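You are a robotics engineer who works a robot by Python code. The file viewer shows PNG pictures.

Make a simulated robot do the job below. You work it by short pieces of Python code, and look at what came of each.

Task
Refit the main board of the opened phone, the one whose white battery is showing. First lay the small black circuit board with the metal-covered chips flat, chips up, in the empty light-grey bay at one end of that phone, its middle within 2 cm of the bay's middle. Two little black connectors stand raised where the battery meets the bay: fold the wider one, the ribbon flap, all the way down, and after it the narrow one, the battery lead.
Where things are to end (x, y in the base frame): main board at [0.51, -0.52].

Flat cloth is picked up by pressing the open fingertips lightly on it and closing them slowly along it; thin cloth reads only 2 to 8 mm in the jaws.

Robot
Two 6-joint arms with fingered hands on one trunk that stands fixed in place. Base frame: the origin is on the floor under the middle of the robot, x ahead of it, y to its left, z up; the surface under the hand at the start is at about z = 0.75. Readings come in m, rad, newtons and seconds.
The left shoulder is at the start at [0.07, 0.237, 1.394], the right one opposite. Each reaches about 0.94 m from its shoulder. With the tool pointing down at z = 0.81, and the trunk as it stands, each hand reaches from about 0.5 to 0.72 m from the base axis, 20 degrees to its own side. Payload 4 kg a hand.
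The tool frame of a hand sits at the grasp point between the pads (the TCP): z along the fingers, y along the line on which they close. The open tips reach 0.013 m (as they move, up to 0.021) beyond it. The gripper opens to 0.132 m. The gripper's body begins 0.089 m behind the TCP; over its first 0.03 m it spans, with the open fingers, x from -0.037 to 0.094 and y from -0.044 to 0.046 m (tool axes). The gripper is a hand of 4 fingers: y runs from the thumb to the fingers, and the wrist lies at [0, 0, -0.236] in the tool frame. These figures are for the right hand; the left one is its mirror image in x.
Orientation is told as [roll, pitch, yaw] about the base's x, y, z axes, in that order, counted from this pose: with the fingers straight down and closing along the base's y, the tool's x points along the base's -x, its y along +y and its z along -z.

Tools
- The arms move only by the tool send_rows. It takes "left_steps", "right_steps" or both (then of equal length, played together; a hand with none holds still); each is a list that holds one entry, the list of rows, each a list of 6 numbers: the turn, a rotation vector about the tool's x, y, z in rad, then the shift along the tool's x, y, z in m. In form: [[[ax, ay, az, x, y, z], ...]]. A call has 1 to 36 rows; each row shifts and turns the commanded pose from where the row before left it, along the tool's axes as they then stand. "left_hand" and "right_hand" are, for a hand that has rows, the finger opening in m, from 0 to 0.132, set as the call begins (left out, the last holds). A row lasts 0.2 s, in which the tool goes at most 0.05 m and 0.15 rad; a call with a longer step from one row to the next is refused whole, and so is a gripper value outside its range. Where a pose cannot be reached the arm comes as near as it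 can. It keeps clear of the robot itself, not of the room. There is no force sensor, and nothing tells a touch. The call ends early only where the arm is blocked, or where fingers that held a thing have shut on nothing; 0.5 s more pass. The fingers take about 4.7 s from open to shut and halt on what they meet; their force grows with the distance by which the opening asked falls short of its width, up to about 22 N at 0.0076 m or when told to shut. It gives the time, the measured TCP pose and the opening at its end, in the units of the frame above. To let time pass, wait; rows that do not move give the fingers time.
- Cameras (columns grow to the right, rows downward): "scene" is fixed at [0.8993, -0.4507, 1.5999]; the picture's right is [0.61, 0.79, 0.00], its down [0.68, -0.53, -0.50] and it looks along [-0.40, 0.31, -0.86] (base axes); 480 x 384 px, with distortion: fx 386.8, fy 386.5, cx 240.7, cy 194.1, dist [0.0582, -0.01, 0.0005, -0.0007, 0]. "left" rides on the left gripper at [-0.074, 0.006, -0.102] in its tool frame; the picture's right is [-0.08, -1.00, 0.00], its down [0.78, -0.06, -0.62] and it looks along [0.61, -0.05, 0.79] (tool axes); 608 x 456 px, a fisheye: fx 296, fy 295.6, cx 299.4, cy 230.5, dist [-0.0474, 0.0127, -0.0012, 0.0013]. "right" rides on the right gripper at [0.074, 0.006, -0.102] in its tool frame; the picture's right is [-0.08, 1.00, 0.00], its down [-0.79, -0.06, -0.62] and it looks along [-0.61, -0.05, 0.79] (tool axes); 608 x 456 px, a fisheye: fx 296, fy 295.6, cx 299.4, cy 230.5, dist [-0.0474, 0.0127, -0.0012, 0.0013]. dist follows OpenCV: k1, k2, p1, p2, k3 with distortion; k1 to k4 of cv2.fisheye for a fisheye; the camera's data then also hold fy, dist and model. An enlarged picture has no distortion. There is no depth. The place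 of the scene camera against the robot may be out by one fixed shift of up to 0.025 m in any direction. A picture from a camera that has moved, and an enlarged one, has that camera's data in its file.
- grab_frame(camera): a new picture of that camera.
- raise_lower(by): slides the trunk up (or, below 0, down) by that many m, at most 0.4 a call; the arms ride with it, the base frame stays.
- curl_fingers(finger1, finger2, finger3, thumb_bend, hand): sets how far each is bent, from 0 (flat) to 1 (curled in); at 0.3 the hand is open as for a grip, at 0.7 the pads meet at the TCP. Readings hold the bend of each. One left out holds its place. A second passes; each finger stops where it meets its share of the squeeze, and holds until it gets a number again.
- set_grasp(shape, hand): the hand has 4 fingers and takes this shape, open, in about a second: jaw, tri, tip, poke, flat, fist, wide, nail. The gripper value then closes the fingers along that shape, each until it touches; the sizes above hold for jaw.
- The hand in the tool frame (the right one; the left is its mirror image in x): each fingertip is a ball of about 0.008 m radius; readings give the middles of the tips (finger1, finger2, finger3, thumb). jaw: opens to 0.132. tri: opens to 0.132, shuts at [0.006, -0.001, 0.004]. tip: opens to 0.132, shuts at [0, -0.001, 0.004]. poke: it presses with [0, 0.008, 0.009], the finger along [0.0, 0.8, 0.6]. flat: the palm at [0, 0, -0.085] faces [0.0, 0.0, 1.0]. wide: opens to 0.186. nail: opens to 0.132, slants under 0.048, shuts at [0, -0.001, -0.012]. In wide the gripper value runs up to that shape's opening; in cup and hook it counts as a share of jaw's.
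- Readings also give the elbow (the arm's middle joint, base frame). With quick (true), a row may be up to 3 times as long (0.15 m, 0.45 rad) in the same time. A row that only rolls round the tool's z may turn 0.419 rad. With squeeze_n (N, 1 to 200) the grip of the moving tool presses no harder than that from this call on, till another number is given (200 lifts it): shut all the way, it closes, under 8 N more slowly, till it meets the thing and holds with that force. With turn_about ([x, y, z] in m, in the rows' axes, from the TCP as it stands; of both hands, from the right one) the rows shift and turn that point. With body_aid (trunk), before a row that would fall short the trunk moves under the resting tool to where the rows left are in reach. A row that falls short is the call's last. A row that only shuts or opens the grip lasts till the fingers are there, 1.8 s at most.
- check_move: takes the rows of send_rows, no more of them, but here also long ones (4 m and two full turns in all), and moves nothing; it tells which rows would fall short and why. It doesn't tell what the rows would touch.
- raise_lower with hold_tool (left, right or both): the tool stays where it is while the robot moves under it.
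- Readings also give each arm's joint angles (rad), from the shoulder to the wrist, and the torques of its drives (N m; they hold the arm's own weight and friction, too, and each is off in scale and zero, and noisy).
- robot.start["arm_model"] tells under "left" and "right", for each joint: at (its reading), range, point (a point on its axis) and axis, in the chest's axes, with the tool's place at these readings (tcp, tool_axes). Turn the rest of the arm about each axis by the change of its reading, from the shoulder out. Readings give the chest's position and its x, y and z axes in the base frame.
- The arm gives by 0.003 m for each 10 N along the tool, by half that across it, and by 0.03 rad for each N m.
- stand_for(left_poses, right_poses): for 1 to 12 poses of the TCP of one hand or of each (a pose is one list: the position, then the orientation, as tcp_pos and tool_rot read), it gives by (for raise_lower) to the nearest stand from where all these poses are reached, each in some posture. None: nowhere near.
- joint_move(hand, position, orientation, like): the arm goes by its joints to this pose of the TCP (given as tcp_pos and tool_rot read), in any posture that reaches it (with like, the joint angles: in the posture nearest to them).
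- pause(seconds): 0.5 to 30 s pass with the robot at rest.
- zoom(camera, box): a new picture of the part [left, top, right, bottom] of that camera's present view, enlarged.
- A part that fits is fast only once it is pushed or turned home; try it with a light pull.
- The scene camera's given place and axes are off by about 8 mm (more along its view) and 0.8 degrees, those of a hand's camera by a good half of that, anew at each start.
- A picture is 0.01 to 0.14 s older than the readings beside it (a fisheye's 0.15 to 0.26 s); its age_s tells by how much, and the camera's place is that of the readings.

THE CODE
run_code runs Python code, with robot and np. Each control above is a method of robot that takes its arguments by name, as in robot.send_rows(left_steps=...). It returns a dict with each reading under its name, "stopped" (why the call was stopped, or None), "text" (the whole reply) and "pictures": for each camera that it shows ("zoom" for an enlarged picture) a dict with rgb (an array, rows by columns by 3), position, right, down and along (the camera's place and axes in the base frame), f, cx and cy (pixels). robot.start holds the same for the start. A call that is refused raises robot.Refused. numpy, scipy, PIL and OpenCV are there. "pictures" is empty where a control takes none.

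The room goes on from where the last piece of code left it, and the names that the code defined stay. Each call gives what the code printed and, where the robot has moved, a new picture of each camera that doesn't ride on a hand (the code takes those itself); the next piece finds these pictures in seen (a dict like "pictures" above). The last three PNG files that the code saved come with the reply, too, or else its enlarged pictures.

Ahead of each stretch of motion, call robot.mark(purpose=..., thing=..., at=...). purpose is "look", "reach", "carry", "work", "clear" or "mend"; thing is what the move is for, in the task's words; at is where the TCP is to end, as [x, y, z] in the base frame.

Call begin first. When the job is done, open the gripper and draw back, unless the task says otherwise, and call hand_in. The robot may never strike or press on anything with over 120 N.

Request:
begin()

```text
The code runs in /workdir/runs/start0.
clock: 0.0
left_tcp_pos: [0.6986, 0.2352, 0.9309]
left_tool_rot: [-0.001, -0.001, 0.002]
left_gripper_width: 0.1317
left_shape: jaw
left_bend: [0.3, 0.3, 0.3, 0.3]
left_fingertips: [[-0.0233, 0.074, 0.0049], [-0.0003, 0.074, 0.0061], [0.0232, 0.0747, 0.0049], [0.0002, -0.0762, 0.0035]]
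left_joint angles: [0.831, 0.0, 0.0, 0.806, 0.0, -1.637, 1.571]
left_joint torques: [17.37, 0.75, -0.39, 10.97, 0.11, 0.01, -0.07]
left_elbow: [0.3573, 0.2387, 1.1772]
right_tcp_pos: [0.3896, -0.4369, 0.9309]
right_tool_rot: [0.0, -0.001, 0.001]
right_gripper_width: 0.132
right_shape: jaw
right_bend: [0.3, 0.3, 0.3, 0.3]
right_fingertips: [[0.0233, 0.0744, 0.0051], [0.0002, 0.0742, 0.0053], [-0.0228, 0.0741, 0.005], [0.0, -0.0746, 0.0044]]
right_joint angles: [-0.204, 0.906, 0.0, 1.97, -2.26, 1.62, 1.883]
right_joint torques: [5.04, 10.95, -0.22, 7.58, -0.08, 0.06, 0.03]
right_elbow: [0.0532, -0.5183, 1.1704]
trunk travel left (down, up): [-0.877, 0.063]
chest position: [0.0003, -0.0012, 1.3937]
chest axes: [[1.0, -0.0003, -0.0003], [0.0003, 1.0, 0.0001], [0.0003, -0.0001, 1.0]]
at 0 s; pictures: scene
```

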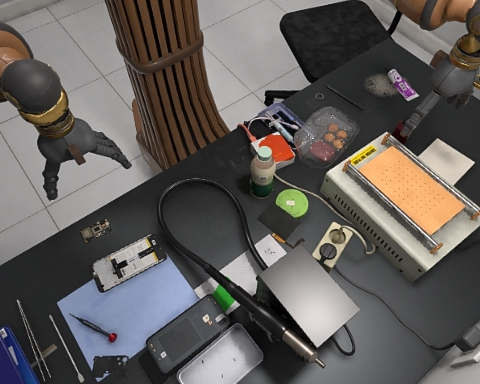

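```python
from PIL import Image
import cv2
def save(p,name):
    Image.fromarray(p['rgb']).save(name)
z=robot.zoom(camera='scene',box=[70,205,180,305])
print(z['text'])
Z0=z['pictures']['zoom']
print({k:v for k,v in Z0.items() if k!='rgb'},Z0['rgb'].shape)
save(Z0,'z0.png')
r=robot.grab_frame(camera='right')
R0=r['pictures']['right']
print({k:v for k,v in R0.items() if k!='rgb'})
save(R0,'r0.png')
s=robot.grab_frame(camera='scene')['pictures']['scene']
print({k:v for k,v in s.items() if k!='rgb'})
Image.fromarray(s['rgb']).resize((1440,1152),Image.LANCZOS).save('s0.png')
print(robot.start.keys()); print(robot.start['arm_model'])
```

```text
3.86 times; it has an f, cx and cy of its own
{'position': array([ 0.8993, -0.4507,  1.5999]), 'right': array([0.612 , 0.7909, 0.    ]), 'down': array([ 0.684 , -0.5293, -0.5021]), 'along': array([-0.3971,  0.3073, -0.8648]), 'f': 1492.7, 'cx': 681.7, 'cy': -41.5, 'age_s': 0.089} (384, 480, 3)
{'position': array([ 0.3164, -0.4327,  1.033 ]), 'right': array([0.0777, 0.997 , 0.0011]), 'down': array([ 0.786 , -0.0619,  0.6151]), 'along': array([ 0.6134, -0.047 , -0.7884]), 'f': 296.0, 'cx': 299.4, 'cy': 230.5, 'fy': 295.6, 'dist': array([-0.0474,  0.0127, -0.0012,  0.0013]), 'model': 'fisheye', 'age_s': 0.251}
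{'position': array([ 0.8993, -0.4507,  1.5999]), 'right': array([0.612 , 0.7909, 0.    ]), 'down': array([ 0.684 , -0.5293, -0.5021]), 'along': array([-0.3971,  0.3073, -0.8648]), 'f': 386.8, 'cx': 240.7, 'cy': 194.1, 'fy': 386.5, 'dist': array([ 0.0582, -0.01  ,  0.0005, -0.0007,  0.    ]), 'model': 'radial', 'age_s': 0.089}
dict_keys(['stopped', 'text', 'clock', 'left_tcp_pos', 'left_tool_rot', 'left_gripper_width', 'left_shape', 'left_bend', 'left_fingertips', 'left_joint angles', 'left_joint torques', 'left_elbow', 'right_tcp_pos', 'right_tool_rot', 'right_gripper_width', 'right_shape', 'right_bend', 'right_fingertips', 'right_joint angles', 'right_joint torques', 'right_elbow', 'trunk travel left (down, up)', 'chest position', 'chest axes', 'pictures', 'arm_model'])
{'left': {'at': [0.83147, 0.0, 0.0, 0.80599, -0.00017, -1.63747, 1.57062], 'range': [[-1.15192, 2.96706], [-0.40143, 2.56563], [0.0, 0.0], [0.03491, 2.51327], [-2.86234, 2.86234], [-2.00713, 2.00713], [-3.00197, 3.00197]], 'point': [[0.0696, 0.1639, 0.0003], [0.0696, 0.2368, 0.0003], [0.149, 0.2368, -0.0722], [0.3555, 0.2368, -0.218], [0.4667, 0.2368, -0.2419], [0.6984, 0.2368, -0.2264], [0.6985, 0.2368, -0.2814]], 'axis': [[0.0, -1.0, 0.0001], [0.6736, 0.0, 0.7391], [0.0, 0.0, 0.0], [0.0, -1.0, 0.0], [-0.9978, 0.0, -0.0669], [0.0, -1.0, -0.0001], [-0.0003, -0.0001, 1.0]], 'slides': [False, False, False, False, False, False, False], 'tcp': [0.6985, 0.2368, -0.4627], 'tool_axes': [[-1.0, 0.0001, -0.0003], [0.0001, 1.0, 0.0001], [0.0003, 0.0001, -1.0]]}, 'right': {'at': [-0.2049, 0.90513, 0.0, 1.97083, -2.2609, 1.61879, 1.88234], 'range': [[-1.15192, 2.96706], [-0.40143, 2.56563], [0.0, 0.0], [0.03491, 2.51327], [-2.86234, 2.86234], [-2.00713, 2.00713], [-3.00197, 3.00197]], 'point': [[0.0696, -0.1637, 0.0003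], [0.0696, -0.2366, 0.0003], [0.0561, -0.3212, -0.0647], [0.0552, -0.5185, -0.2228], [0.1674, -0.5077, -0.2374], [0.3883, -0.4366, -0.2262], [0.3883, -0.4365, -0.2812]], 'axis': [[0.0, -1.0, 0.0001], [-0.9791, 0.0, 0.2032], [0.0, 0.0, 0.0], [0.1598, -0.6176, 0.7701], [0.9507, 0.3063, 0.0483], [-0.3067, 0.9518, 0.0003], [0.0002, 0.0004, -1.0]], 'slides': [False, False, False, False, False, False, False], 'tcp': [0.3883, -0.4365, -0.4625], 'tool_axes': [[-1.0, -0.0001, -0.0002], [-0.0001, 1.0, 0.0004], [0.0002, 0.0004, -1.0]]}}
at 0 s; pictures: z0.png, r0.png, s0.png
```

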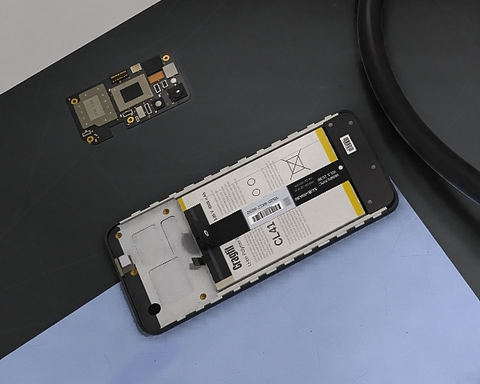

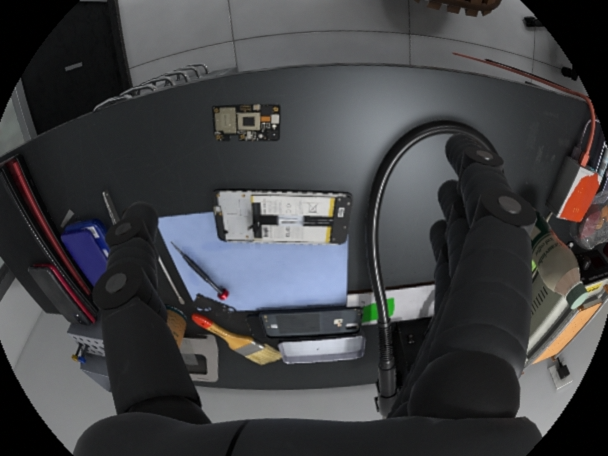

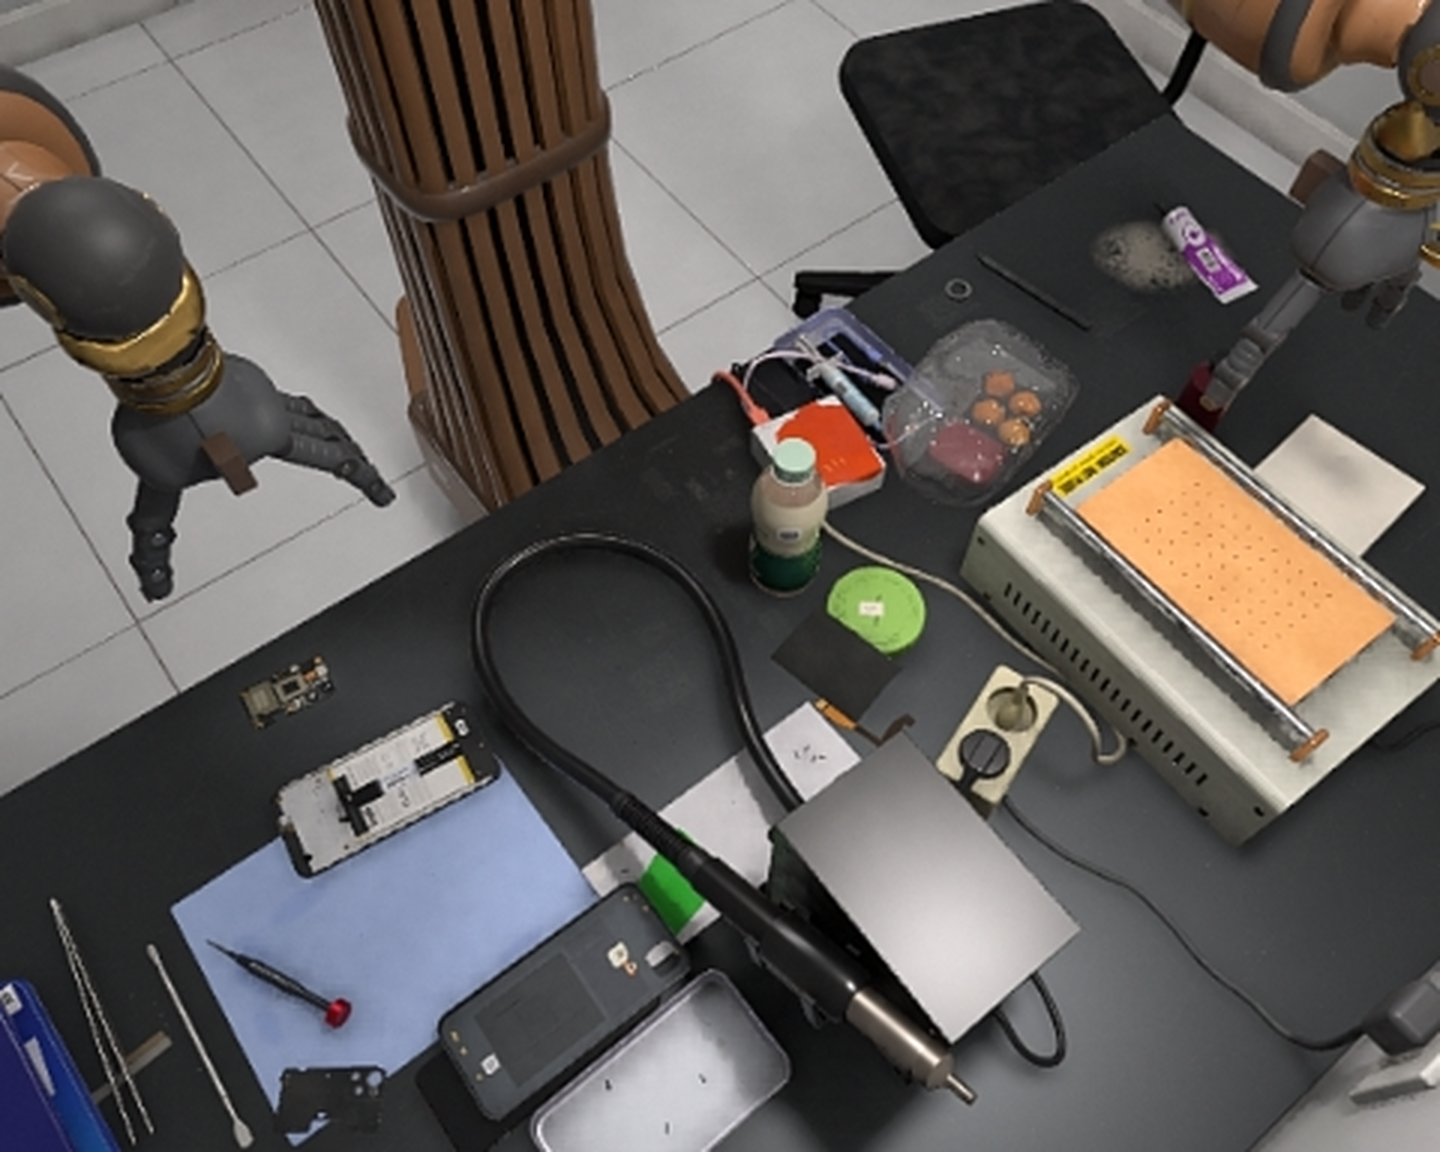

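```python
def zoom(cam,box,name=None,sc=2):
    z=robot.zoom(camera=cam,box=box)
    p=z['pictures']['zoom']
    print(z['text'],{k:v for k,v in p.items() if k!='rgb'},p['rgb'].shape)
    if name:
        im=Image.fromarray(p['rgb']); im.resize((im.width*sc,im.height*sc),Image.BICUBIC).save(name)
    return p
ZB=zoom('scene',[70,208,126,253],'zb.png',3)
ZP=zoom('scene',[86,248,146,296],'zp.png',3)
ZR=zoom('right',[195,90,365,255],'zr.png',2)
```

```text
8.56 times; it has an f, cx and cy of its own {'position': array([ 0.8993, -0.4507,  1.5999]), 'right': array([0.612 , 0.7909, 0.    ]), 'down': array([ 0.684 , -0.5293, -0.5021]), 'along': array([-0.3971,  0.3073, -0.8648]), 'f': 3310.6, 'cx': 1449.5, 'cy': -117.4, 'age_s': 0.089} (384, 480, 3)
8.03 times; it has an f, cx and cy of its own {'position': array([ 0.8993, -0.4507,  1.5999]), 'right': array([0.612 , 0.7909, 0.    ]), 'down': array([ 0.684 , -0.5293, -0.5021]), 'along': array([-0.3971,  0.3073, -0.8648]), 'f': 3105.4, 'cx': 1231.1, 'cy': -428.5, 'age_s': 0.089} (384, 480, 3)
3.13 times; it has an f, cx and cy of its own {'position': array([ 0.3164, -0.4327,  1.033 ]), 'right': array([0.0777, 0.997 , 0.0011]), 'down': array([ 0.786 , -0.0619,  0.6151]), 'along': array([ 0.6134, -0.047 , -0.7884]), 'f': 925.5, 'cx': 378.3, 'cy': 518.2, 'age_s': 0.251} (608, 608, 3)
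at 0 s; pictures: zb.png, zp.png, zr.png
```

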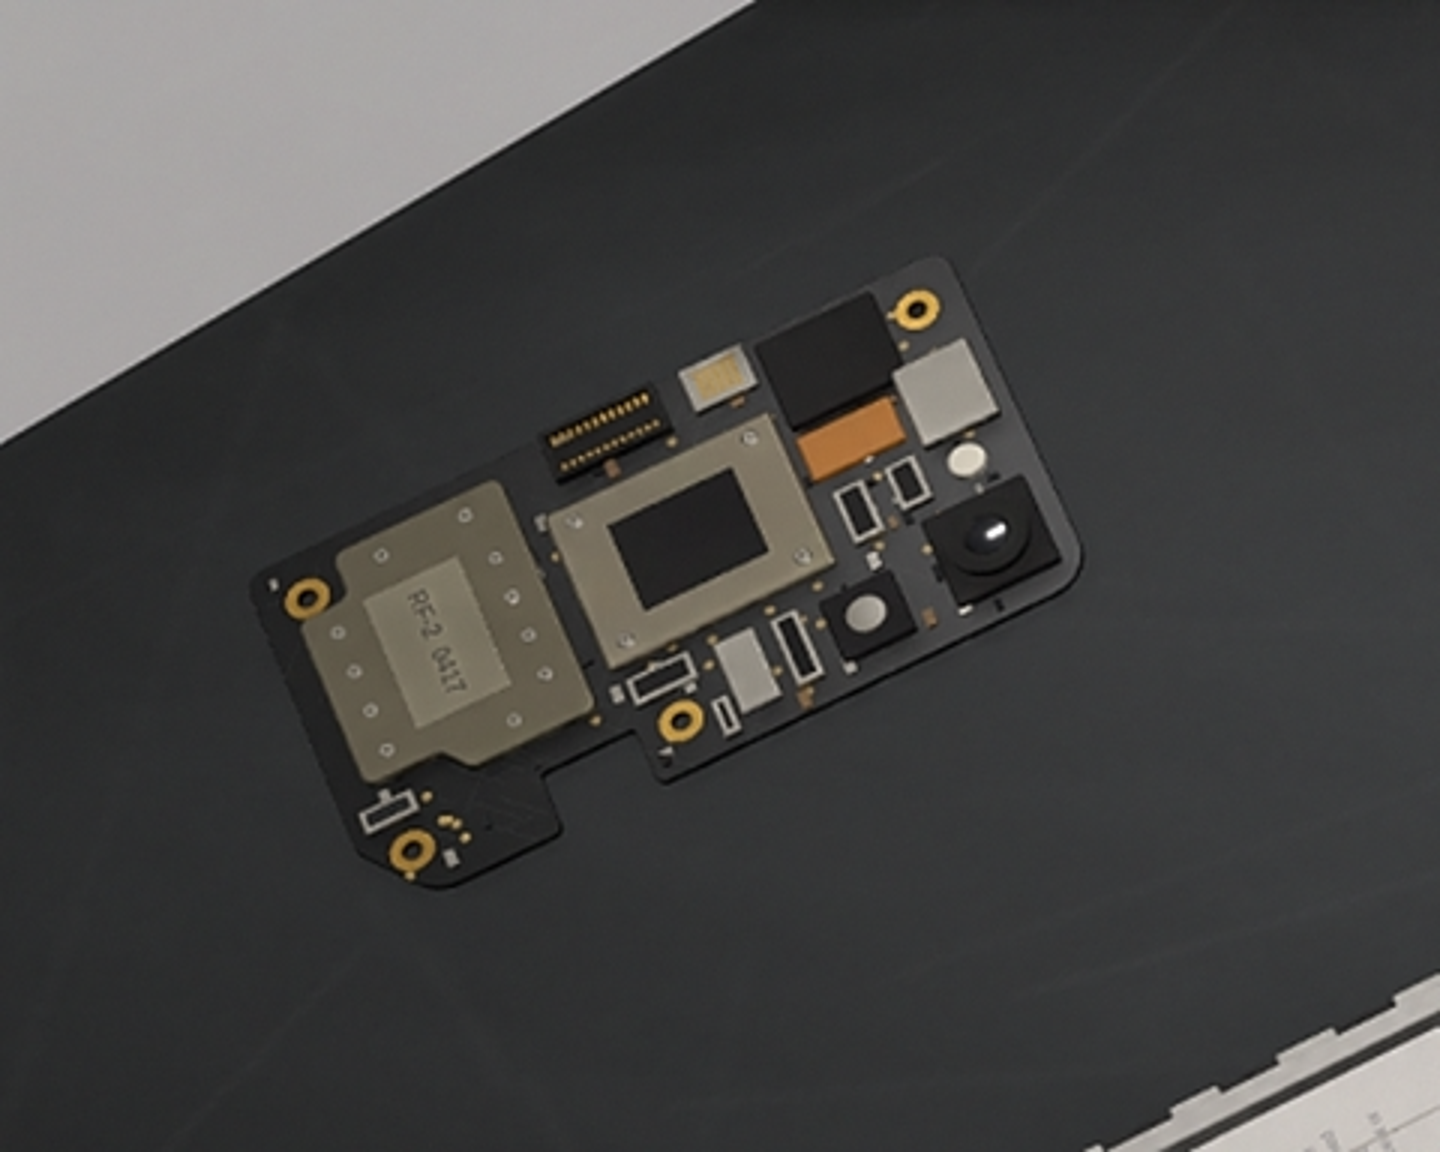

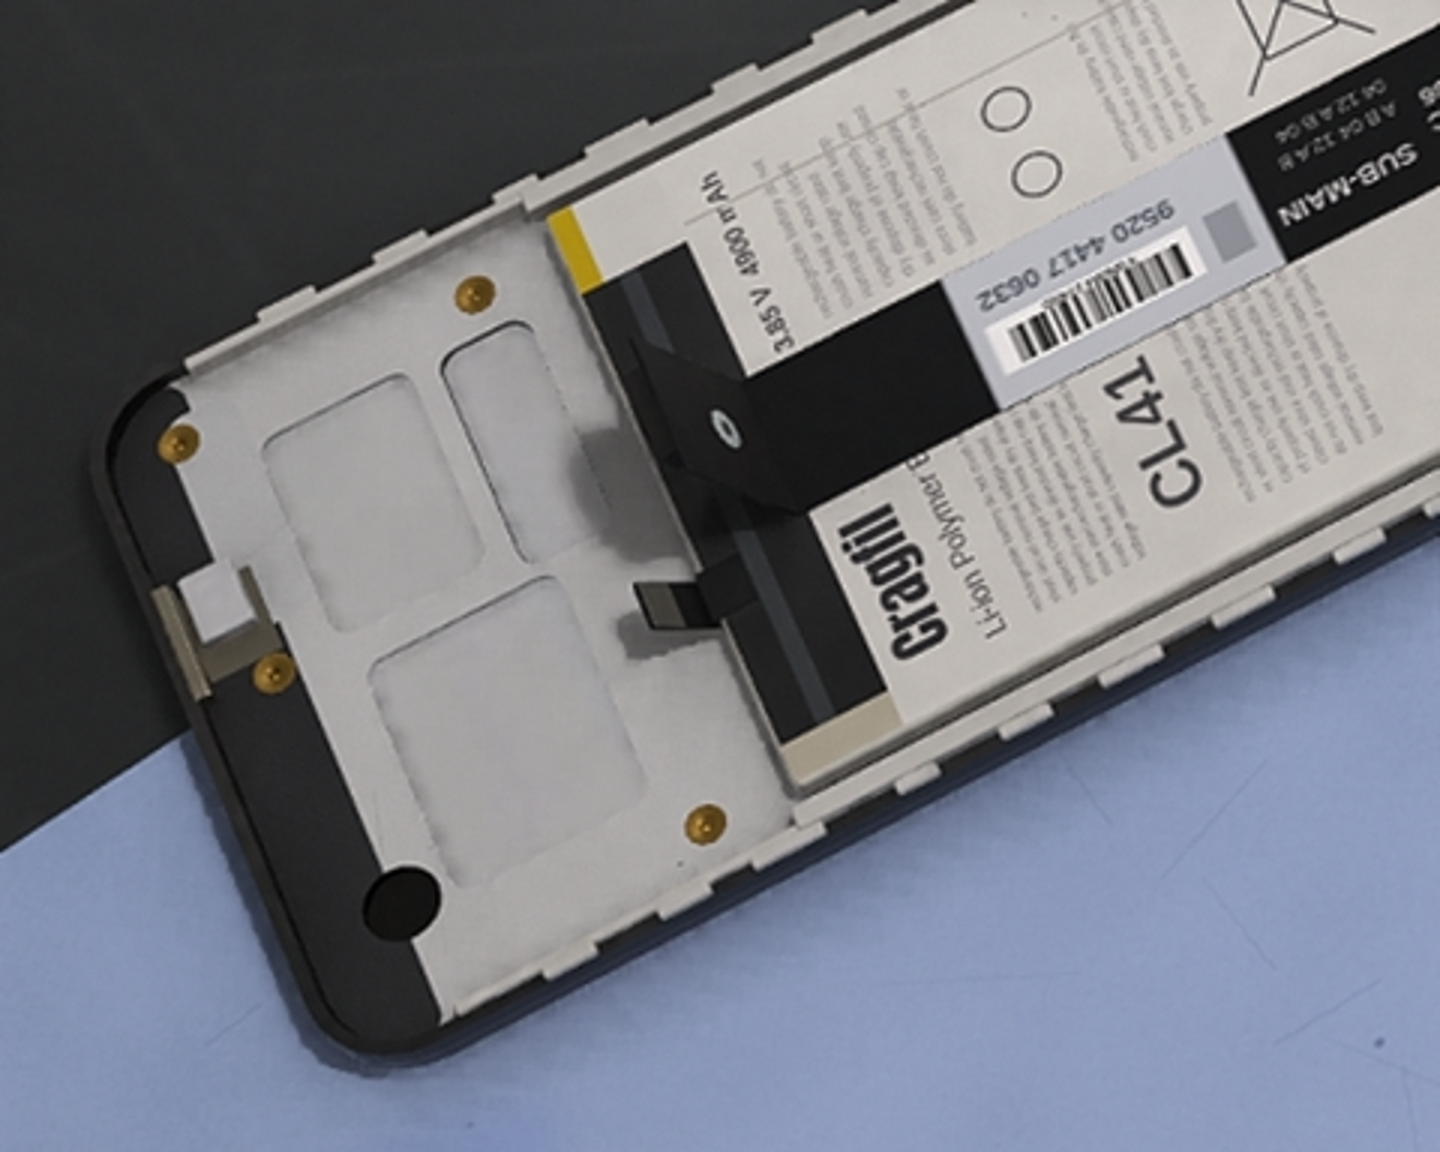

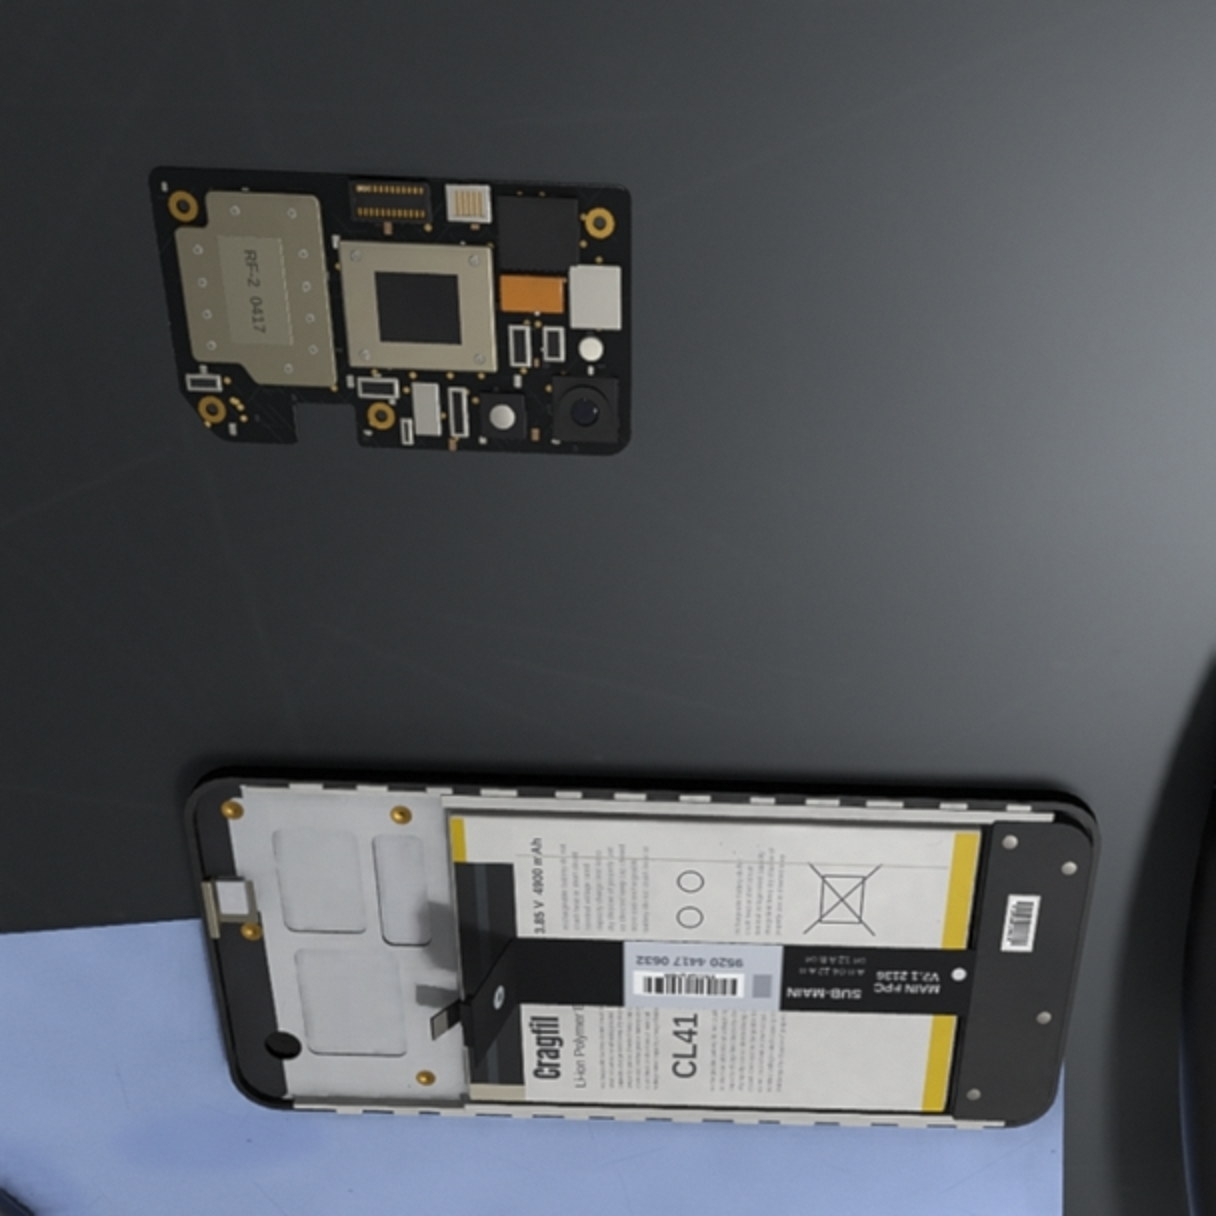

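```python
ZR1=zoom('right',[207,85,287,160],'zr1.png',2)
ZR2=zoom('right',[208,183,278,250],'zr2.png',2)
ZP2=zoom('scene',[104,254,128,280],'zp2.png',3)
```

```text
6.35 times; it has an f, cx and cy of its own {'position': array([ 0.3164, -0.4327,  1.033 ]), 'right': array([0.0777, 0.997 , 0.0011]), 'down': array([ 0.786 , -0.0619,  0.6151]), 'along': array([ 0.6134, -0.047 , -0.7884]), 'f': 1879.5, 'cx': 682.1, 'cy': 1066.4, 'age_s': 0.251} (608, 608, 3)
7.66 times; it has an f, cx and cy of its own {'position': array([ 0.3164, -0.4327,  1.033 ]), 'right': array([0.0777, 0.997 , 0.0011]), 'down': array([ 0.786 , -0.0619,  0.6151]), 'along': array([ 0.6134, -0.047 , -0.7884]), 'f': 2268.1, 'cx': 753.6, 'cy': 417.2, 'age_s': 0.251} (608, 608, 3)
14.84 times; it has an f, cx and cy of its own {'position': array([ 0.8993, -0.4507,  1.5999]), 'right': array([0.612 , 0.7909, 0.    ]), 'down': array([ 0.684 , -0.5293, -0.5021]), 'along': array([-0.3971,  0.3073, -0.8648]), 'f': 5739.8, 'cx': 2074.3, 'cy': -881.1, 'age_s': 0.089} (384, 480, 3)
at 0 s; pictures: zr1.png, zr2.png, zp2.png
```

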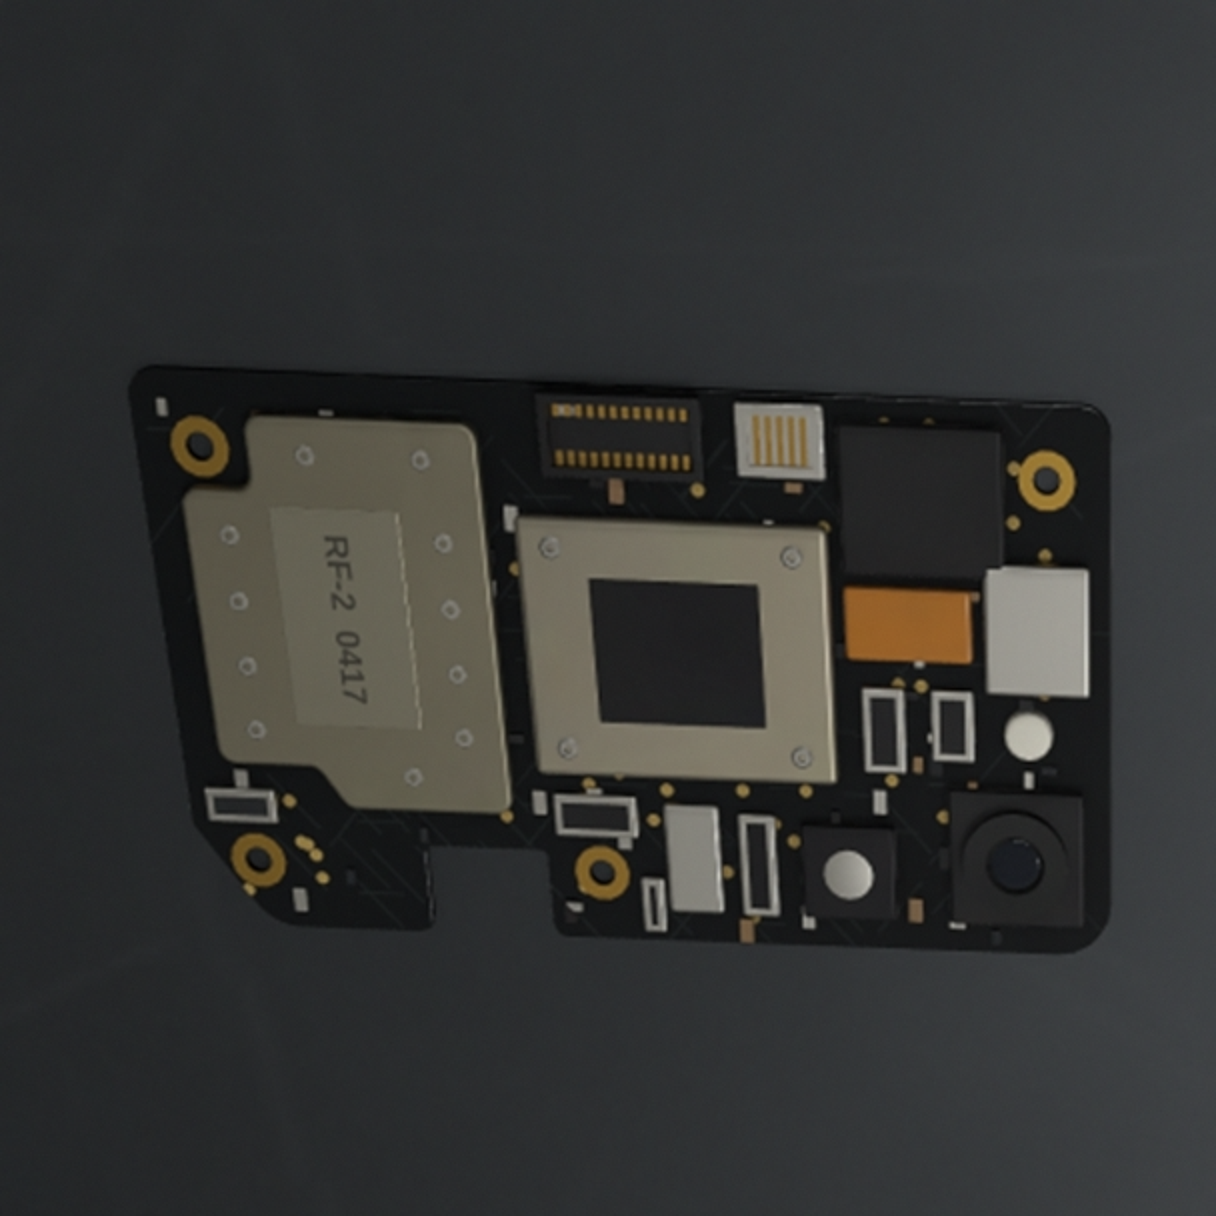

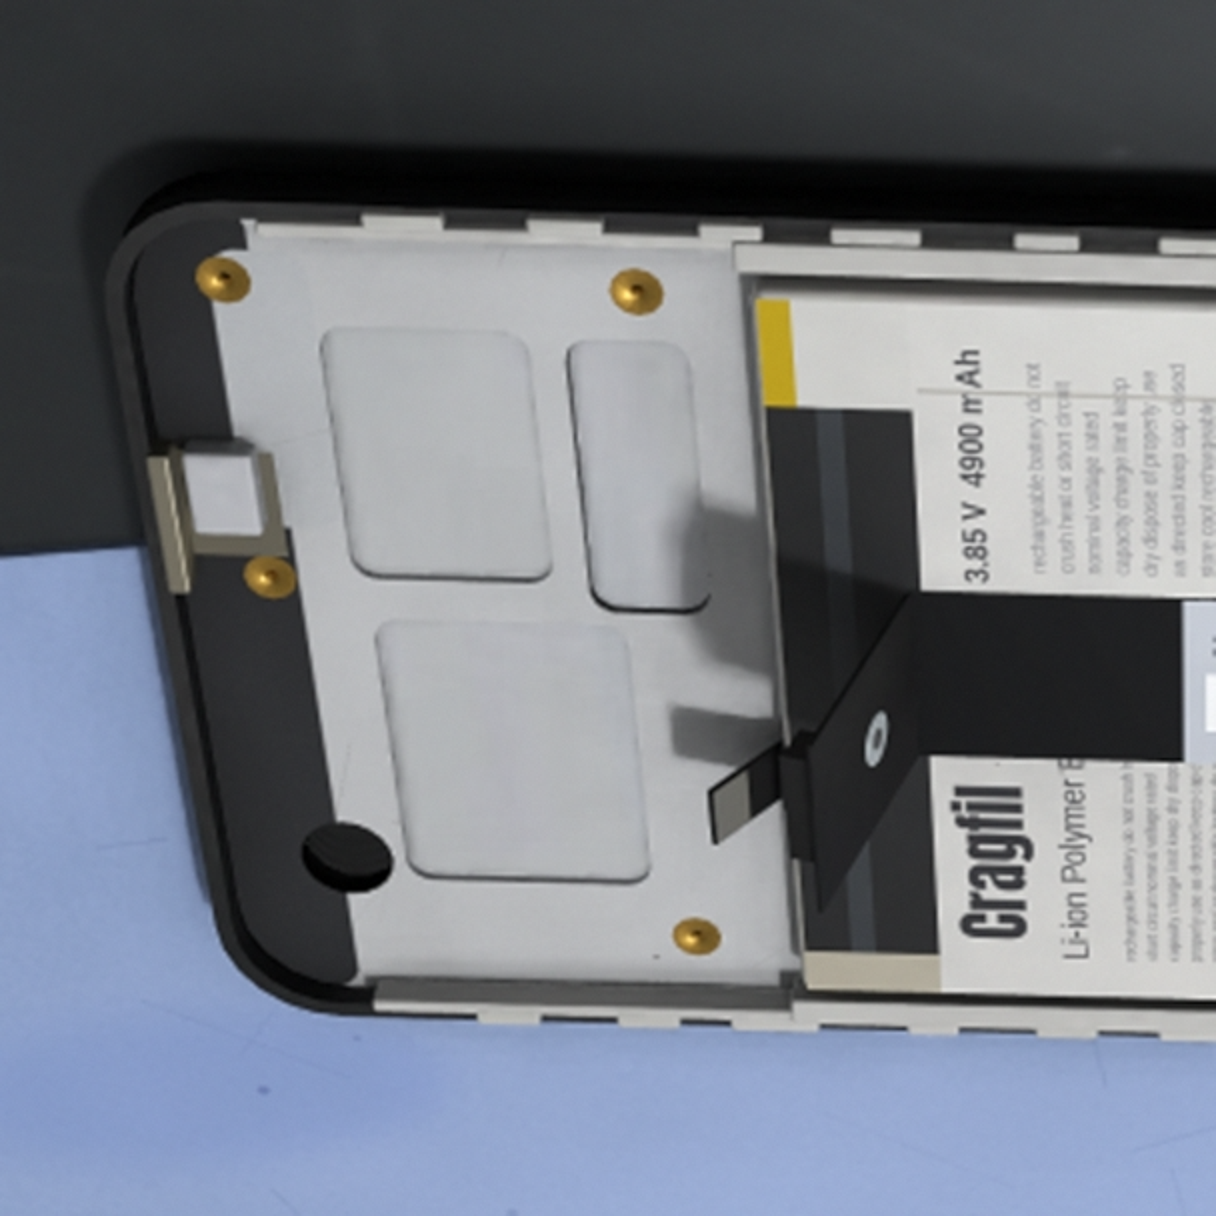

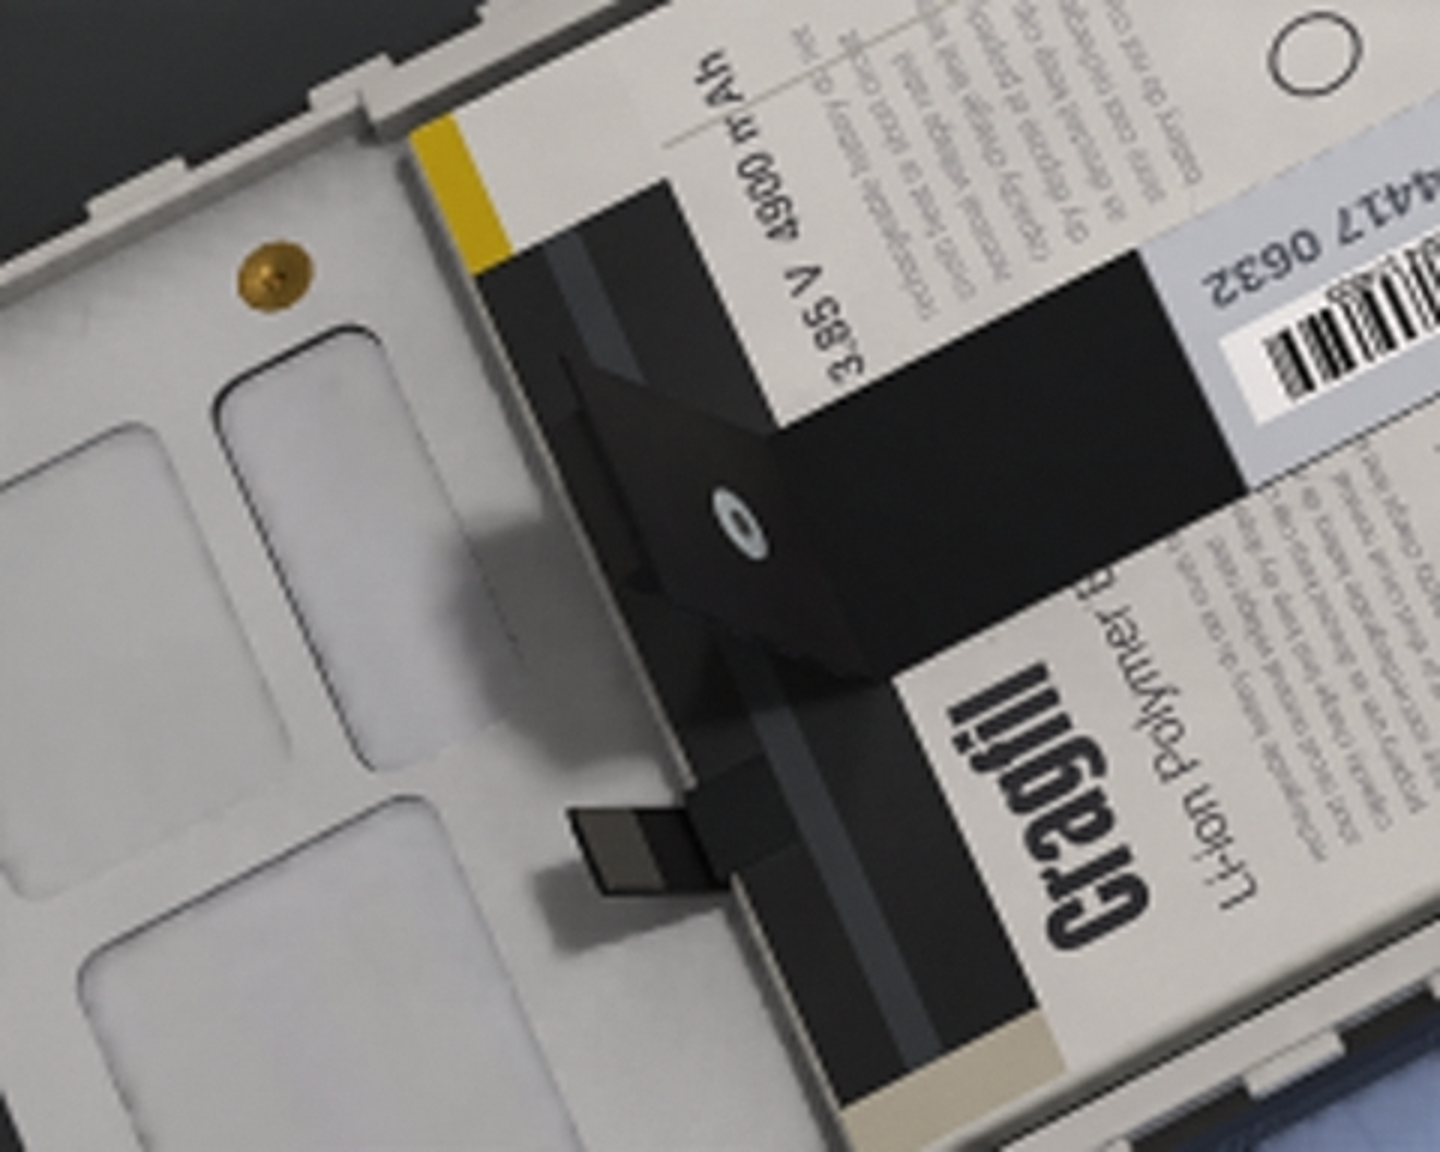

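```python
np.set_printoptions(precision=4,suppress=True,linewidth=160)
def ray(p,uv,sc=1):
    u=(uv[0]+0.5)/sc-0.5; v=(uv[1]+0.5)/sc-0.5
    d=p['along']+p['right']*(u-p['cx'])/p['f']+p['down']*(v-p['cy'])/p['f']
    return np.array(p['position']),d/np.linalg.norm(d)
def onz(p,uv,z,sc=1):
    o,d=ray(p,uv,sc); return o+d*(z-o[2])/d[2]
def tri(rs):
    A=np.zeros((3,3));b=np.zeros(3)
    for o,d in rs:
        M=np.eye(3)-np.outer(d,d);A+=M;b+=M@o
    x=np.linalg.solve(A,b)
    return x,[np.linalg.norm(np.cross(x-o,d)) for o,d in rs]
pts={'hA':((ZB,(307,597),3),(ZR1,(199,446),2)),
'hB':((ZB,(917,309),3),(ZR1,(1046,480),2)),
'hC':((ZB,(412,850),3),(ZR1,(258,860),2)),
'hD':((ZB,(681,720),3),(ZR1,(602,872),2)),
'bA':((ZP,(475,294),3),(ZR2,(637,290),2)),
'bB':((ZP,(705,823),3),(ZR2,(697,935),2)),
'bC':((ZP,(179,442),3),(ZR2,(223,278),2)),
'bD':((ZP,(273,673),3),(ZR2,(270,577),2)),
'yel':((ZP,(548,216),3),(ZR2,(756,299),2)),
'yel2':((ZP,(602,283),3),(ZR2,(797,406),2)),
'beige':((ZP,(887,691),3),(ZR2,(938,954),2)),
'hinge1':((ZP,(747,378),3),(ZR2,(920,591),2)),
'hinge2':((ZP,(809,513),3),(ZR2,(929,756),2)),
'lab1':((ZP,(942,280),3),(ZR2,(1183,600),2)),
'ring':((ZP2,(740,523),3),(ZR2,(876,738),2)),
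'flapT1':((ZP2,(562,356),3),(ZR2,(808,741),2)),
'flapT2':((ZP2,(670,605),3),(ZR2,(820,912),2)),
'leadT1':((ZP2,(567,808),3),(ZR2,(709,790),2)),
'leadT2':((ZP2,(605,896),3),(ZR2,(714,845),2)),
}
for k,v in pts.items():
    x,e=tri([ray(*a) for a in v]); print(k,x,np.array(e), onz(v[0][0],v[0][1],0.752,v[0][2]),onz(v[1][0],v[1][1],0.752,v[1][2]))
```

```text
hA [ 0.3739 -0.5108  0.7753] [0.0013 0.0013] [ 0.3597 -0.5112  0.752 ] [ 0.3788 -0.5194  0.752 ]
hB [ 0.3807 -0.455   0.7735] [0.0032 0.0032] [ 0.3677 -0.4519  0.752 ] [ 0.3857 -0.4604  0.752 ]
hC [ 0.4012 -0.5147  0.773 ] [0.0013 0.0013] [ 0.389  -0.5151  0.752 ] [ 0.4078 -0.5228  0.752 ]
hD [ 0.4041 -0.4905  0.7725] [0.0021 0.0021] [ 0.3924 -0.4894  0.752 ] [ 0.4107 -0.4972  0.752 ]
bA [ 0.4693 -0.5009  0.7717] [0.0017 0.0017] [ 0.4595 -0.5004  0.752 ] [ 0.4806 -0.5079  0.752 ]
bB [ 0.5264 -0.5083  0.7692] [0.0014 0.0014] [ 0.5191 -0.5081  0.752 ] [ 0.5401 -0.5148  0.752 ]
bC [ 0.4658 -0.5288  0.7723] [0.001 0.001] [ 0.4556 -0.5297  0.752 ] [ 0.4773 -0.5373  0.752 ]
bD [ 0.4906 -0.5321  0.7711] [0.0009 0.0009] [ 0.4815 -0.5332  0.752 ] [ 0.5032 -0.5403  0.752 ]
yel [ 0.4684 -0.492   0.7754] [0.002 0.002] [ 0.4567 -0.4911  0.752 ] [ 0.482  -0.4996  0.752 ]
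yel2 [ 0.4772 -0.491   0.7748] [0.0019 0.0019] [ 0.466  -0.4902  0.752 ] [ 0.4913 -0.4982  0.752 ]
beige [ 0.5271 -0.4894  0.7724] [0.0019 0.0019] [ 0.5183 -0.4885  0.752 ] [ 0.5435 -0.4959  0.752 ]
hinge1 [ 0.4934 -0.4851  0.7741] [0.0021 0.0021] [ 0.4829 -0.4839  0.752 ] [ 0.5083 -0.4918  0.752 ]
hinge2 [ 0.5081 -0.4869  0.7734] [0.002 0.002] [ 0.4984 -0.4858  0.752 ] [ 0.5238 -0.4936  0.752 ]
lab1 [ 0.4959 -0.4665  0.7737] [0.0026 0.0026] [ 0.4856 -0.4643  0.752 ] [ 0.5107 -0.4721  0.752 ]
ring [ 0.5002 -0.4885  0.7816] [0.002 0.002] [ 0.4862 -0.4878  0.752 ] [ 0.5217 -0.4974  0.752 ]
flapT1 [ 0.4924 -0.4907  0.7922] [0.0019 0.0019] [ 0.4726 -0.4907  0.752 ] [ 0.5216 -0.5027  0.752 ]
flapT2 [ 0.507  -0.4926  0.792 ] [0.0018 0.0018] [ 0.4879 -0.4928  0.752 ] [ 0.5385 -0.5046  0.752 ]
leadT1 [ 0.5064 -0.5022  0.7781] [0.0017 0.0017] [ 0.4943 -0.5022  0.752 ] [ 0.5257 -0.5112  0.752 ]
leadT2 [ 0.5115 -0.5029  0.7779] [0.0016 0.0016] [ 0.4996 -0.5029  0.752 ] [ 0.5311 -0.5118  0.752 ]
at 0 s; pictures: none, as the robot has not moved
```

```python
from scipy.spatial.transform import Rotation as Rot
def proj(p,X):
    X=np.atleast_2d(X)-p['position']
    x=X@p['right'];y=X@p['down'];z=X@p['along']
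    if p.get('model')=='fisheye':
        r=np.hypot(x,y);th=np.arctan2(r,z);k=p['dist']
        td=th*(1+k[0]*th**2+k[1]*th**4+k[2]*th**6+k[3]*th**8)
        s=td/np.maximum(r,1e-12)
        return np.stack([p['cx']+p['f']*x*s,p['cy']+p['fy']*y*s],-1)
    a=x/z;b=y/z
    if p.get('model')=='radial':
        k1,k2,p1,p2,k3=p['dist'];r2=a*a+b*b;s=1+k1*r2+k2*r2**2+k3*r2**3
        a,b=a*s+2*p1*a*b+p2*(r2+2*a*a),b*s+p1*(r2+2*b*b)+2*p2*a*b
        return np.stack([p['cx']+p['f']*a,p['cy']+p['fy']*b],-1)
    return np.stack([p['cx']+p['f']*a,p['cy']+p['f']*b],-1)
def ortho(p,O,U,V,ur,vr,res=0.0001,grid=True,gamma=0.7):
    us=np.arange(ur[0],ur[1],res);vs=np.arange(vr[1],vr[0],-res)
    uu,vv=np.meshgrid(us,vs)
    X=O+uu.reshape(-1,1)*U+vv.reshape(-1,1)*V
    q=proj(p,X).reshape(uu.shape+(2,)).astype(np.float32)
    im=cv2.remap(p['rgb'],q[...,0],q[...,1],cv2.INTER_CUBIC)
    im=(255*(im/255.)**gamma).astype(np.uint8)
    if grid:
        ov=im.copy()
        for m in range(int(np.ceil(ur[0]*200)),int(ur[1]*200)+1):
            c=int(round((m*0.005-ur[0])/res));cv2.line(ov,(c,0),(c,im.shape[0]),(0,255,0),1)
        for m in range(int(np.ceil(vr[0]*200)),int(vr[1]*200)+1):
            c=int(round((vr[1]-m*0.005)/res));cv2.line(ov,(0,c),(im.shape[1],c),(0,255,0),1)
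        im=cv2.addWeighted(ov,0.3,im,0.7,0)
        for m in range(int(np.ceil(ur[0]*200)),int(ur[1]*200)+1):
            c=int(round((m*0.005-ur[0])/res));cv2.putText(im,str(m*5),(c+2,12),0,0.4,(255,60,60),1)
        for m in range(int(np.ceil(vr[0]*200)),int(vr[1]*200)+1):
            c=int(round((vr[1]-m*0.005)/res));cv2.putText(im,str(m*5),(2,c-2),0,0.4,(255,60,60),1)
    return im
def frame(a,b):
    U=(b-a).copy();U[2]=0;U/=np.linalg.norm(U);return a,U,np.array([-U[1],U[0],0])
hA=onz(ZR1,(199,446),0.7515,2);hB=onz(ZR1,(1046,480),0.7515,2)
bA=onz(ZR2,(637,290),0.754,2);bB=onz(ZR2,(697,935),0.754,2)
FB=frame(hA,hB);FP=frame(bA,bB)
print(FB,np.linalg.norm(hA-hB),np.degrees(np.arctan2(FB[1][1],FB[1][0])));print(FP,np.linalg.norm(bA-bB),np.degrees(np.arctan2(FP[1][1],FP[1][0])))
a=ortho(ZR1,*FB,(-0.02,0.08),(-0.045,0.015));b=ortho(ZR2,*FP,(-0.02,0.08),(-0.045,0.025))
Image.fromarray(np.vstack([a,b])).save('o1.png')
sA=onz(ZP,(475,294),0.754,3);sB=onz(ZP,(705,823),0.754,3)
FS=frame(sA,sB);print(FS,np.linalg.norm(sA-sB))
tA=onz(ZB,(307,597),0.7515,3);tB=onz(ZB,(917,309),0.7515,3)
FT=frame(tA,tB);print(FT,np.linalg.norm(tA-tB))
a=ortho(ZB,*FT,(-0.02,0.08),(-0.045,0.015));b=ortho(ZP,*FS,(-0.02,0.08),(-0.045,0.025))
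Image.fromarray(np.vstack([a,b])).save('o2.png')
ZH=zoom('scene',[20,110,145,210],'zh.png',3)
print(robot.check_move(right_steps=[[[0,0,-1.45,0.0,-0.07,0.1]]])['text'])
```

```text
(array([ 0.3789, -0.5195,  0.7515]), array([0.1158, 0.9933, 0.    ]), array([-0.9933,  0.1158,  0.    ])) 0.059488804094800056 83.35241859179004
(array([ 0.4795, -0.5074,  0.754 ]), array([ 0.9933, -0.1154,  0.    ]), array([0.1154, 0.9933, 0.    ])) 0.059403069731286756 -6.624312674266727
(array([ 0.4605, -0.5003,  0.754 ]), array([ 0.9918, -0.1278,  0.    ]), array([0.1278, 0.9918, 0.    ])) 0.05992041500676314
(array([ 0.3593, -0.5113,  0.7515]), array([0.1338, 0.991 , 0.    ]), array([-0.991 ,  0.1338,  0.    ])) 0.05993897456313251
3.86 times; it has an f, cx and cy of its own {'position': array([ 0.8993, -0.4507,  1.5999]), 'right': array([0.612 , 0.7909, 0.    ]), 'down': array([ 0.684 , -0.5293, -0.5021]), 'along': array([-0.3971,  0.3073, -0.8648]), 'f': 1492.7, 'cx': 841.6, 'cy': 322.7, 'age_s': 0.089} (384, 480, 3)
every row is in reach
right fingertips at the last pose, as now bent (base frame): [[0.312, -0.52, 0.826], [0.315, -0.498, 0.826], [0.318, -0.475, 0.826], [0.463, -0.516, 0.827]]
at 0 s; pictures: scene, o1.png, o2.png, zh.png
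```

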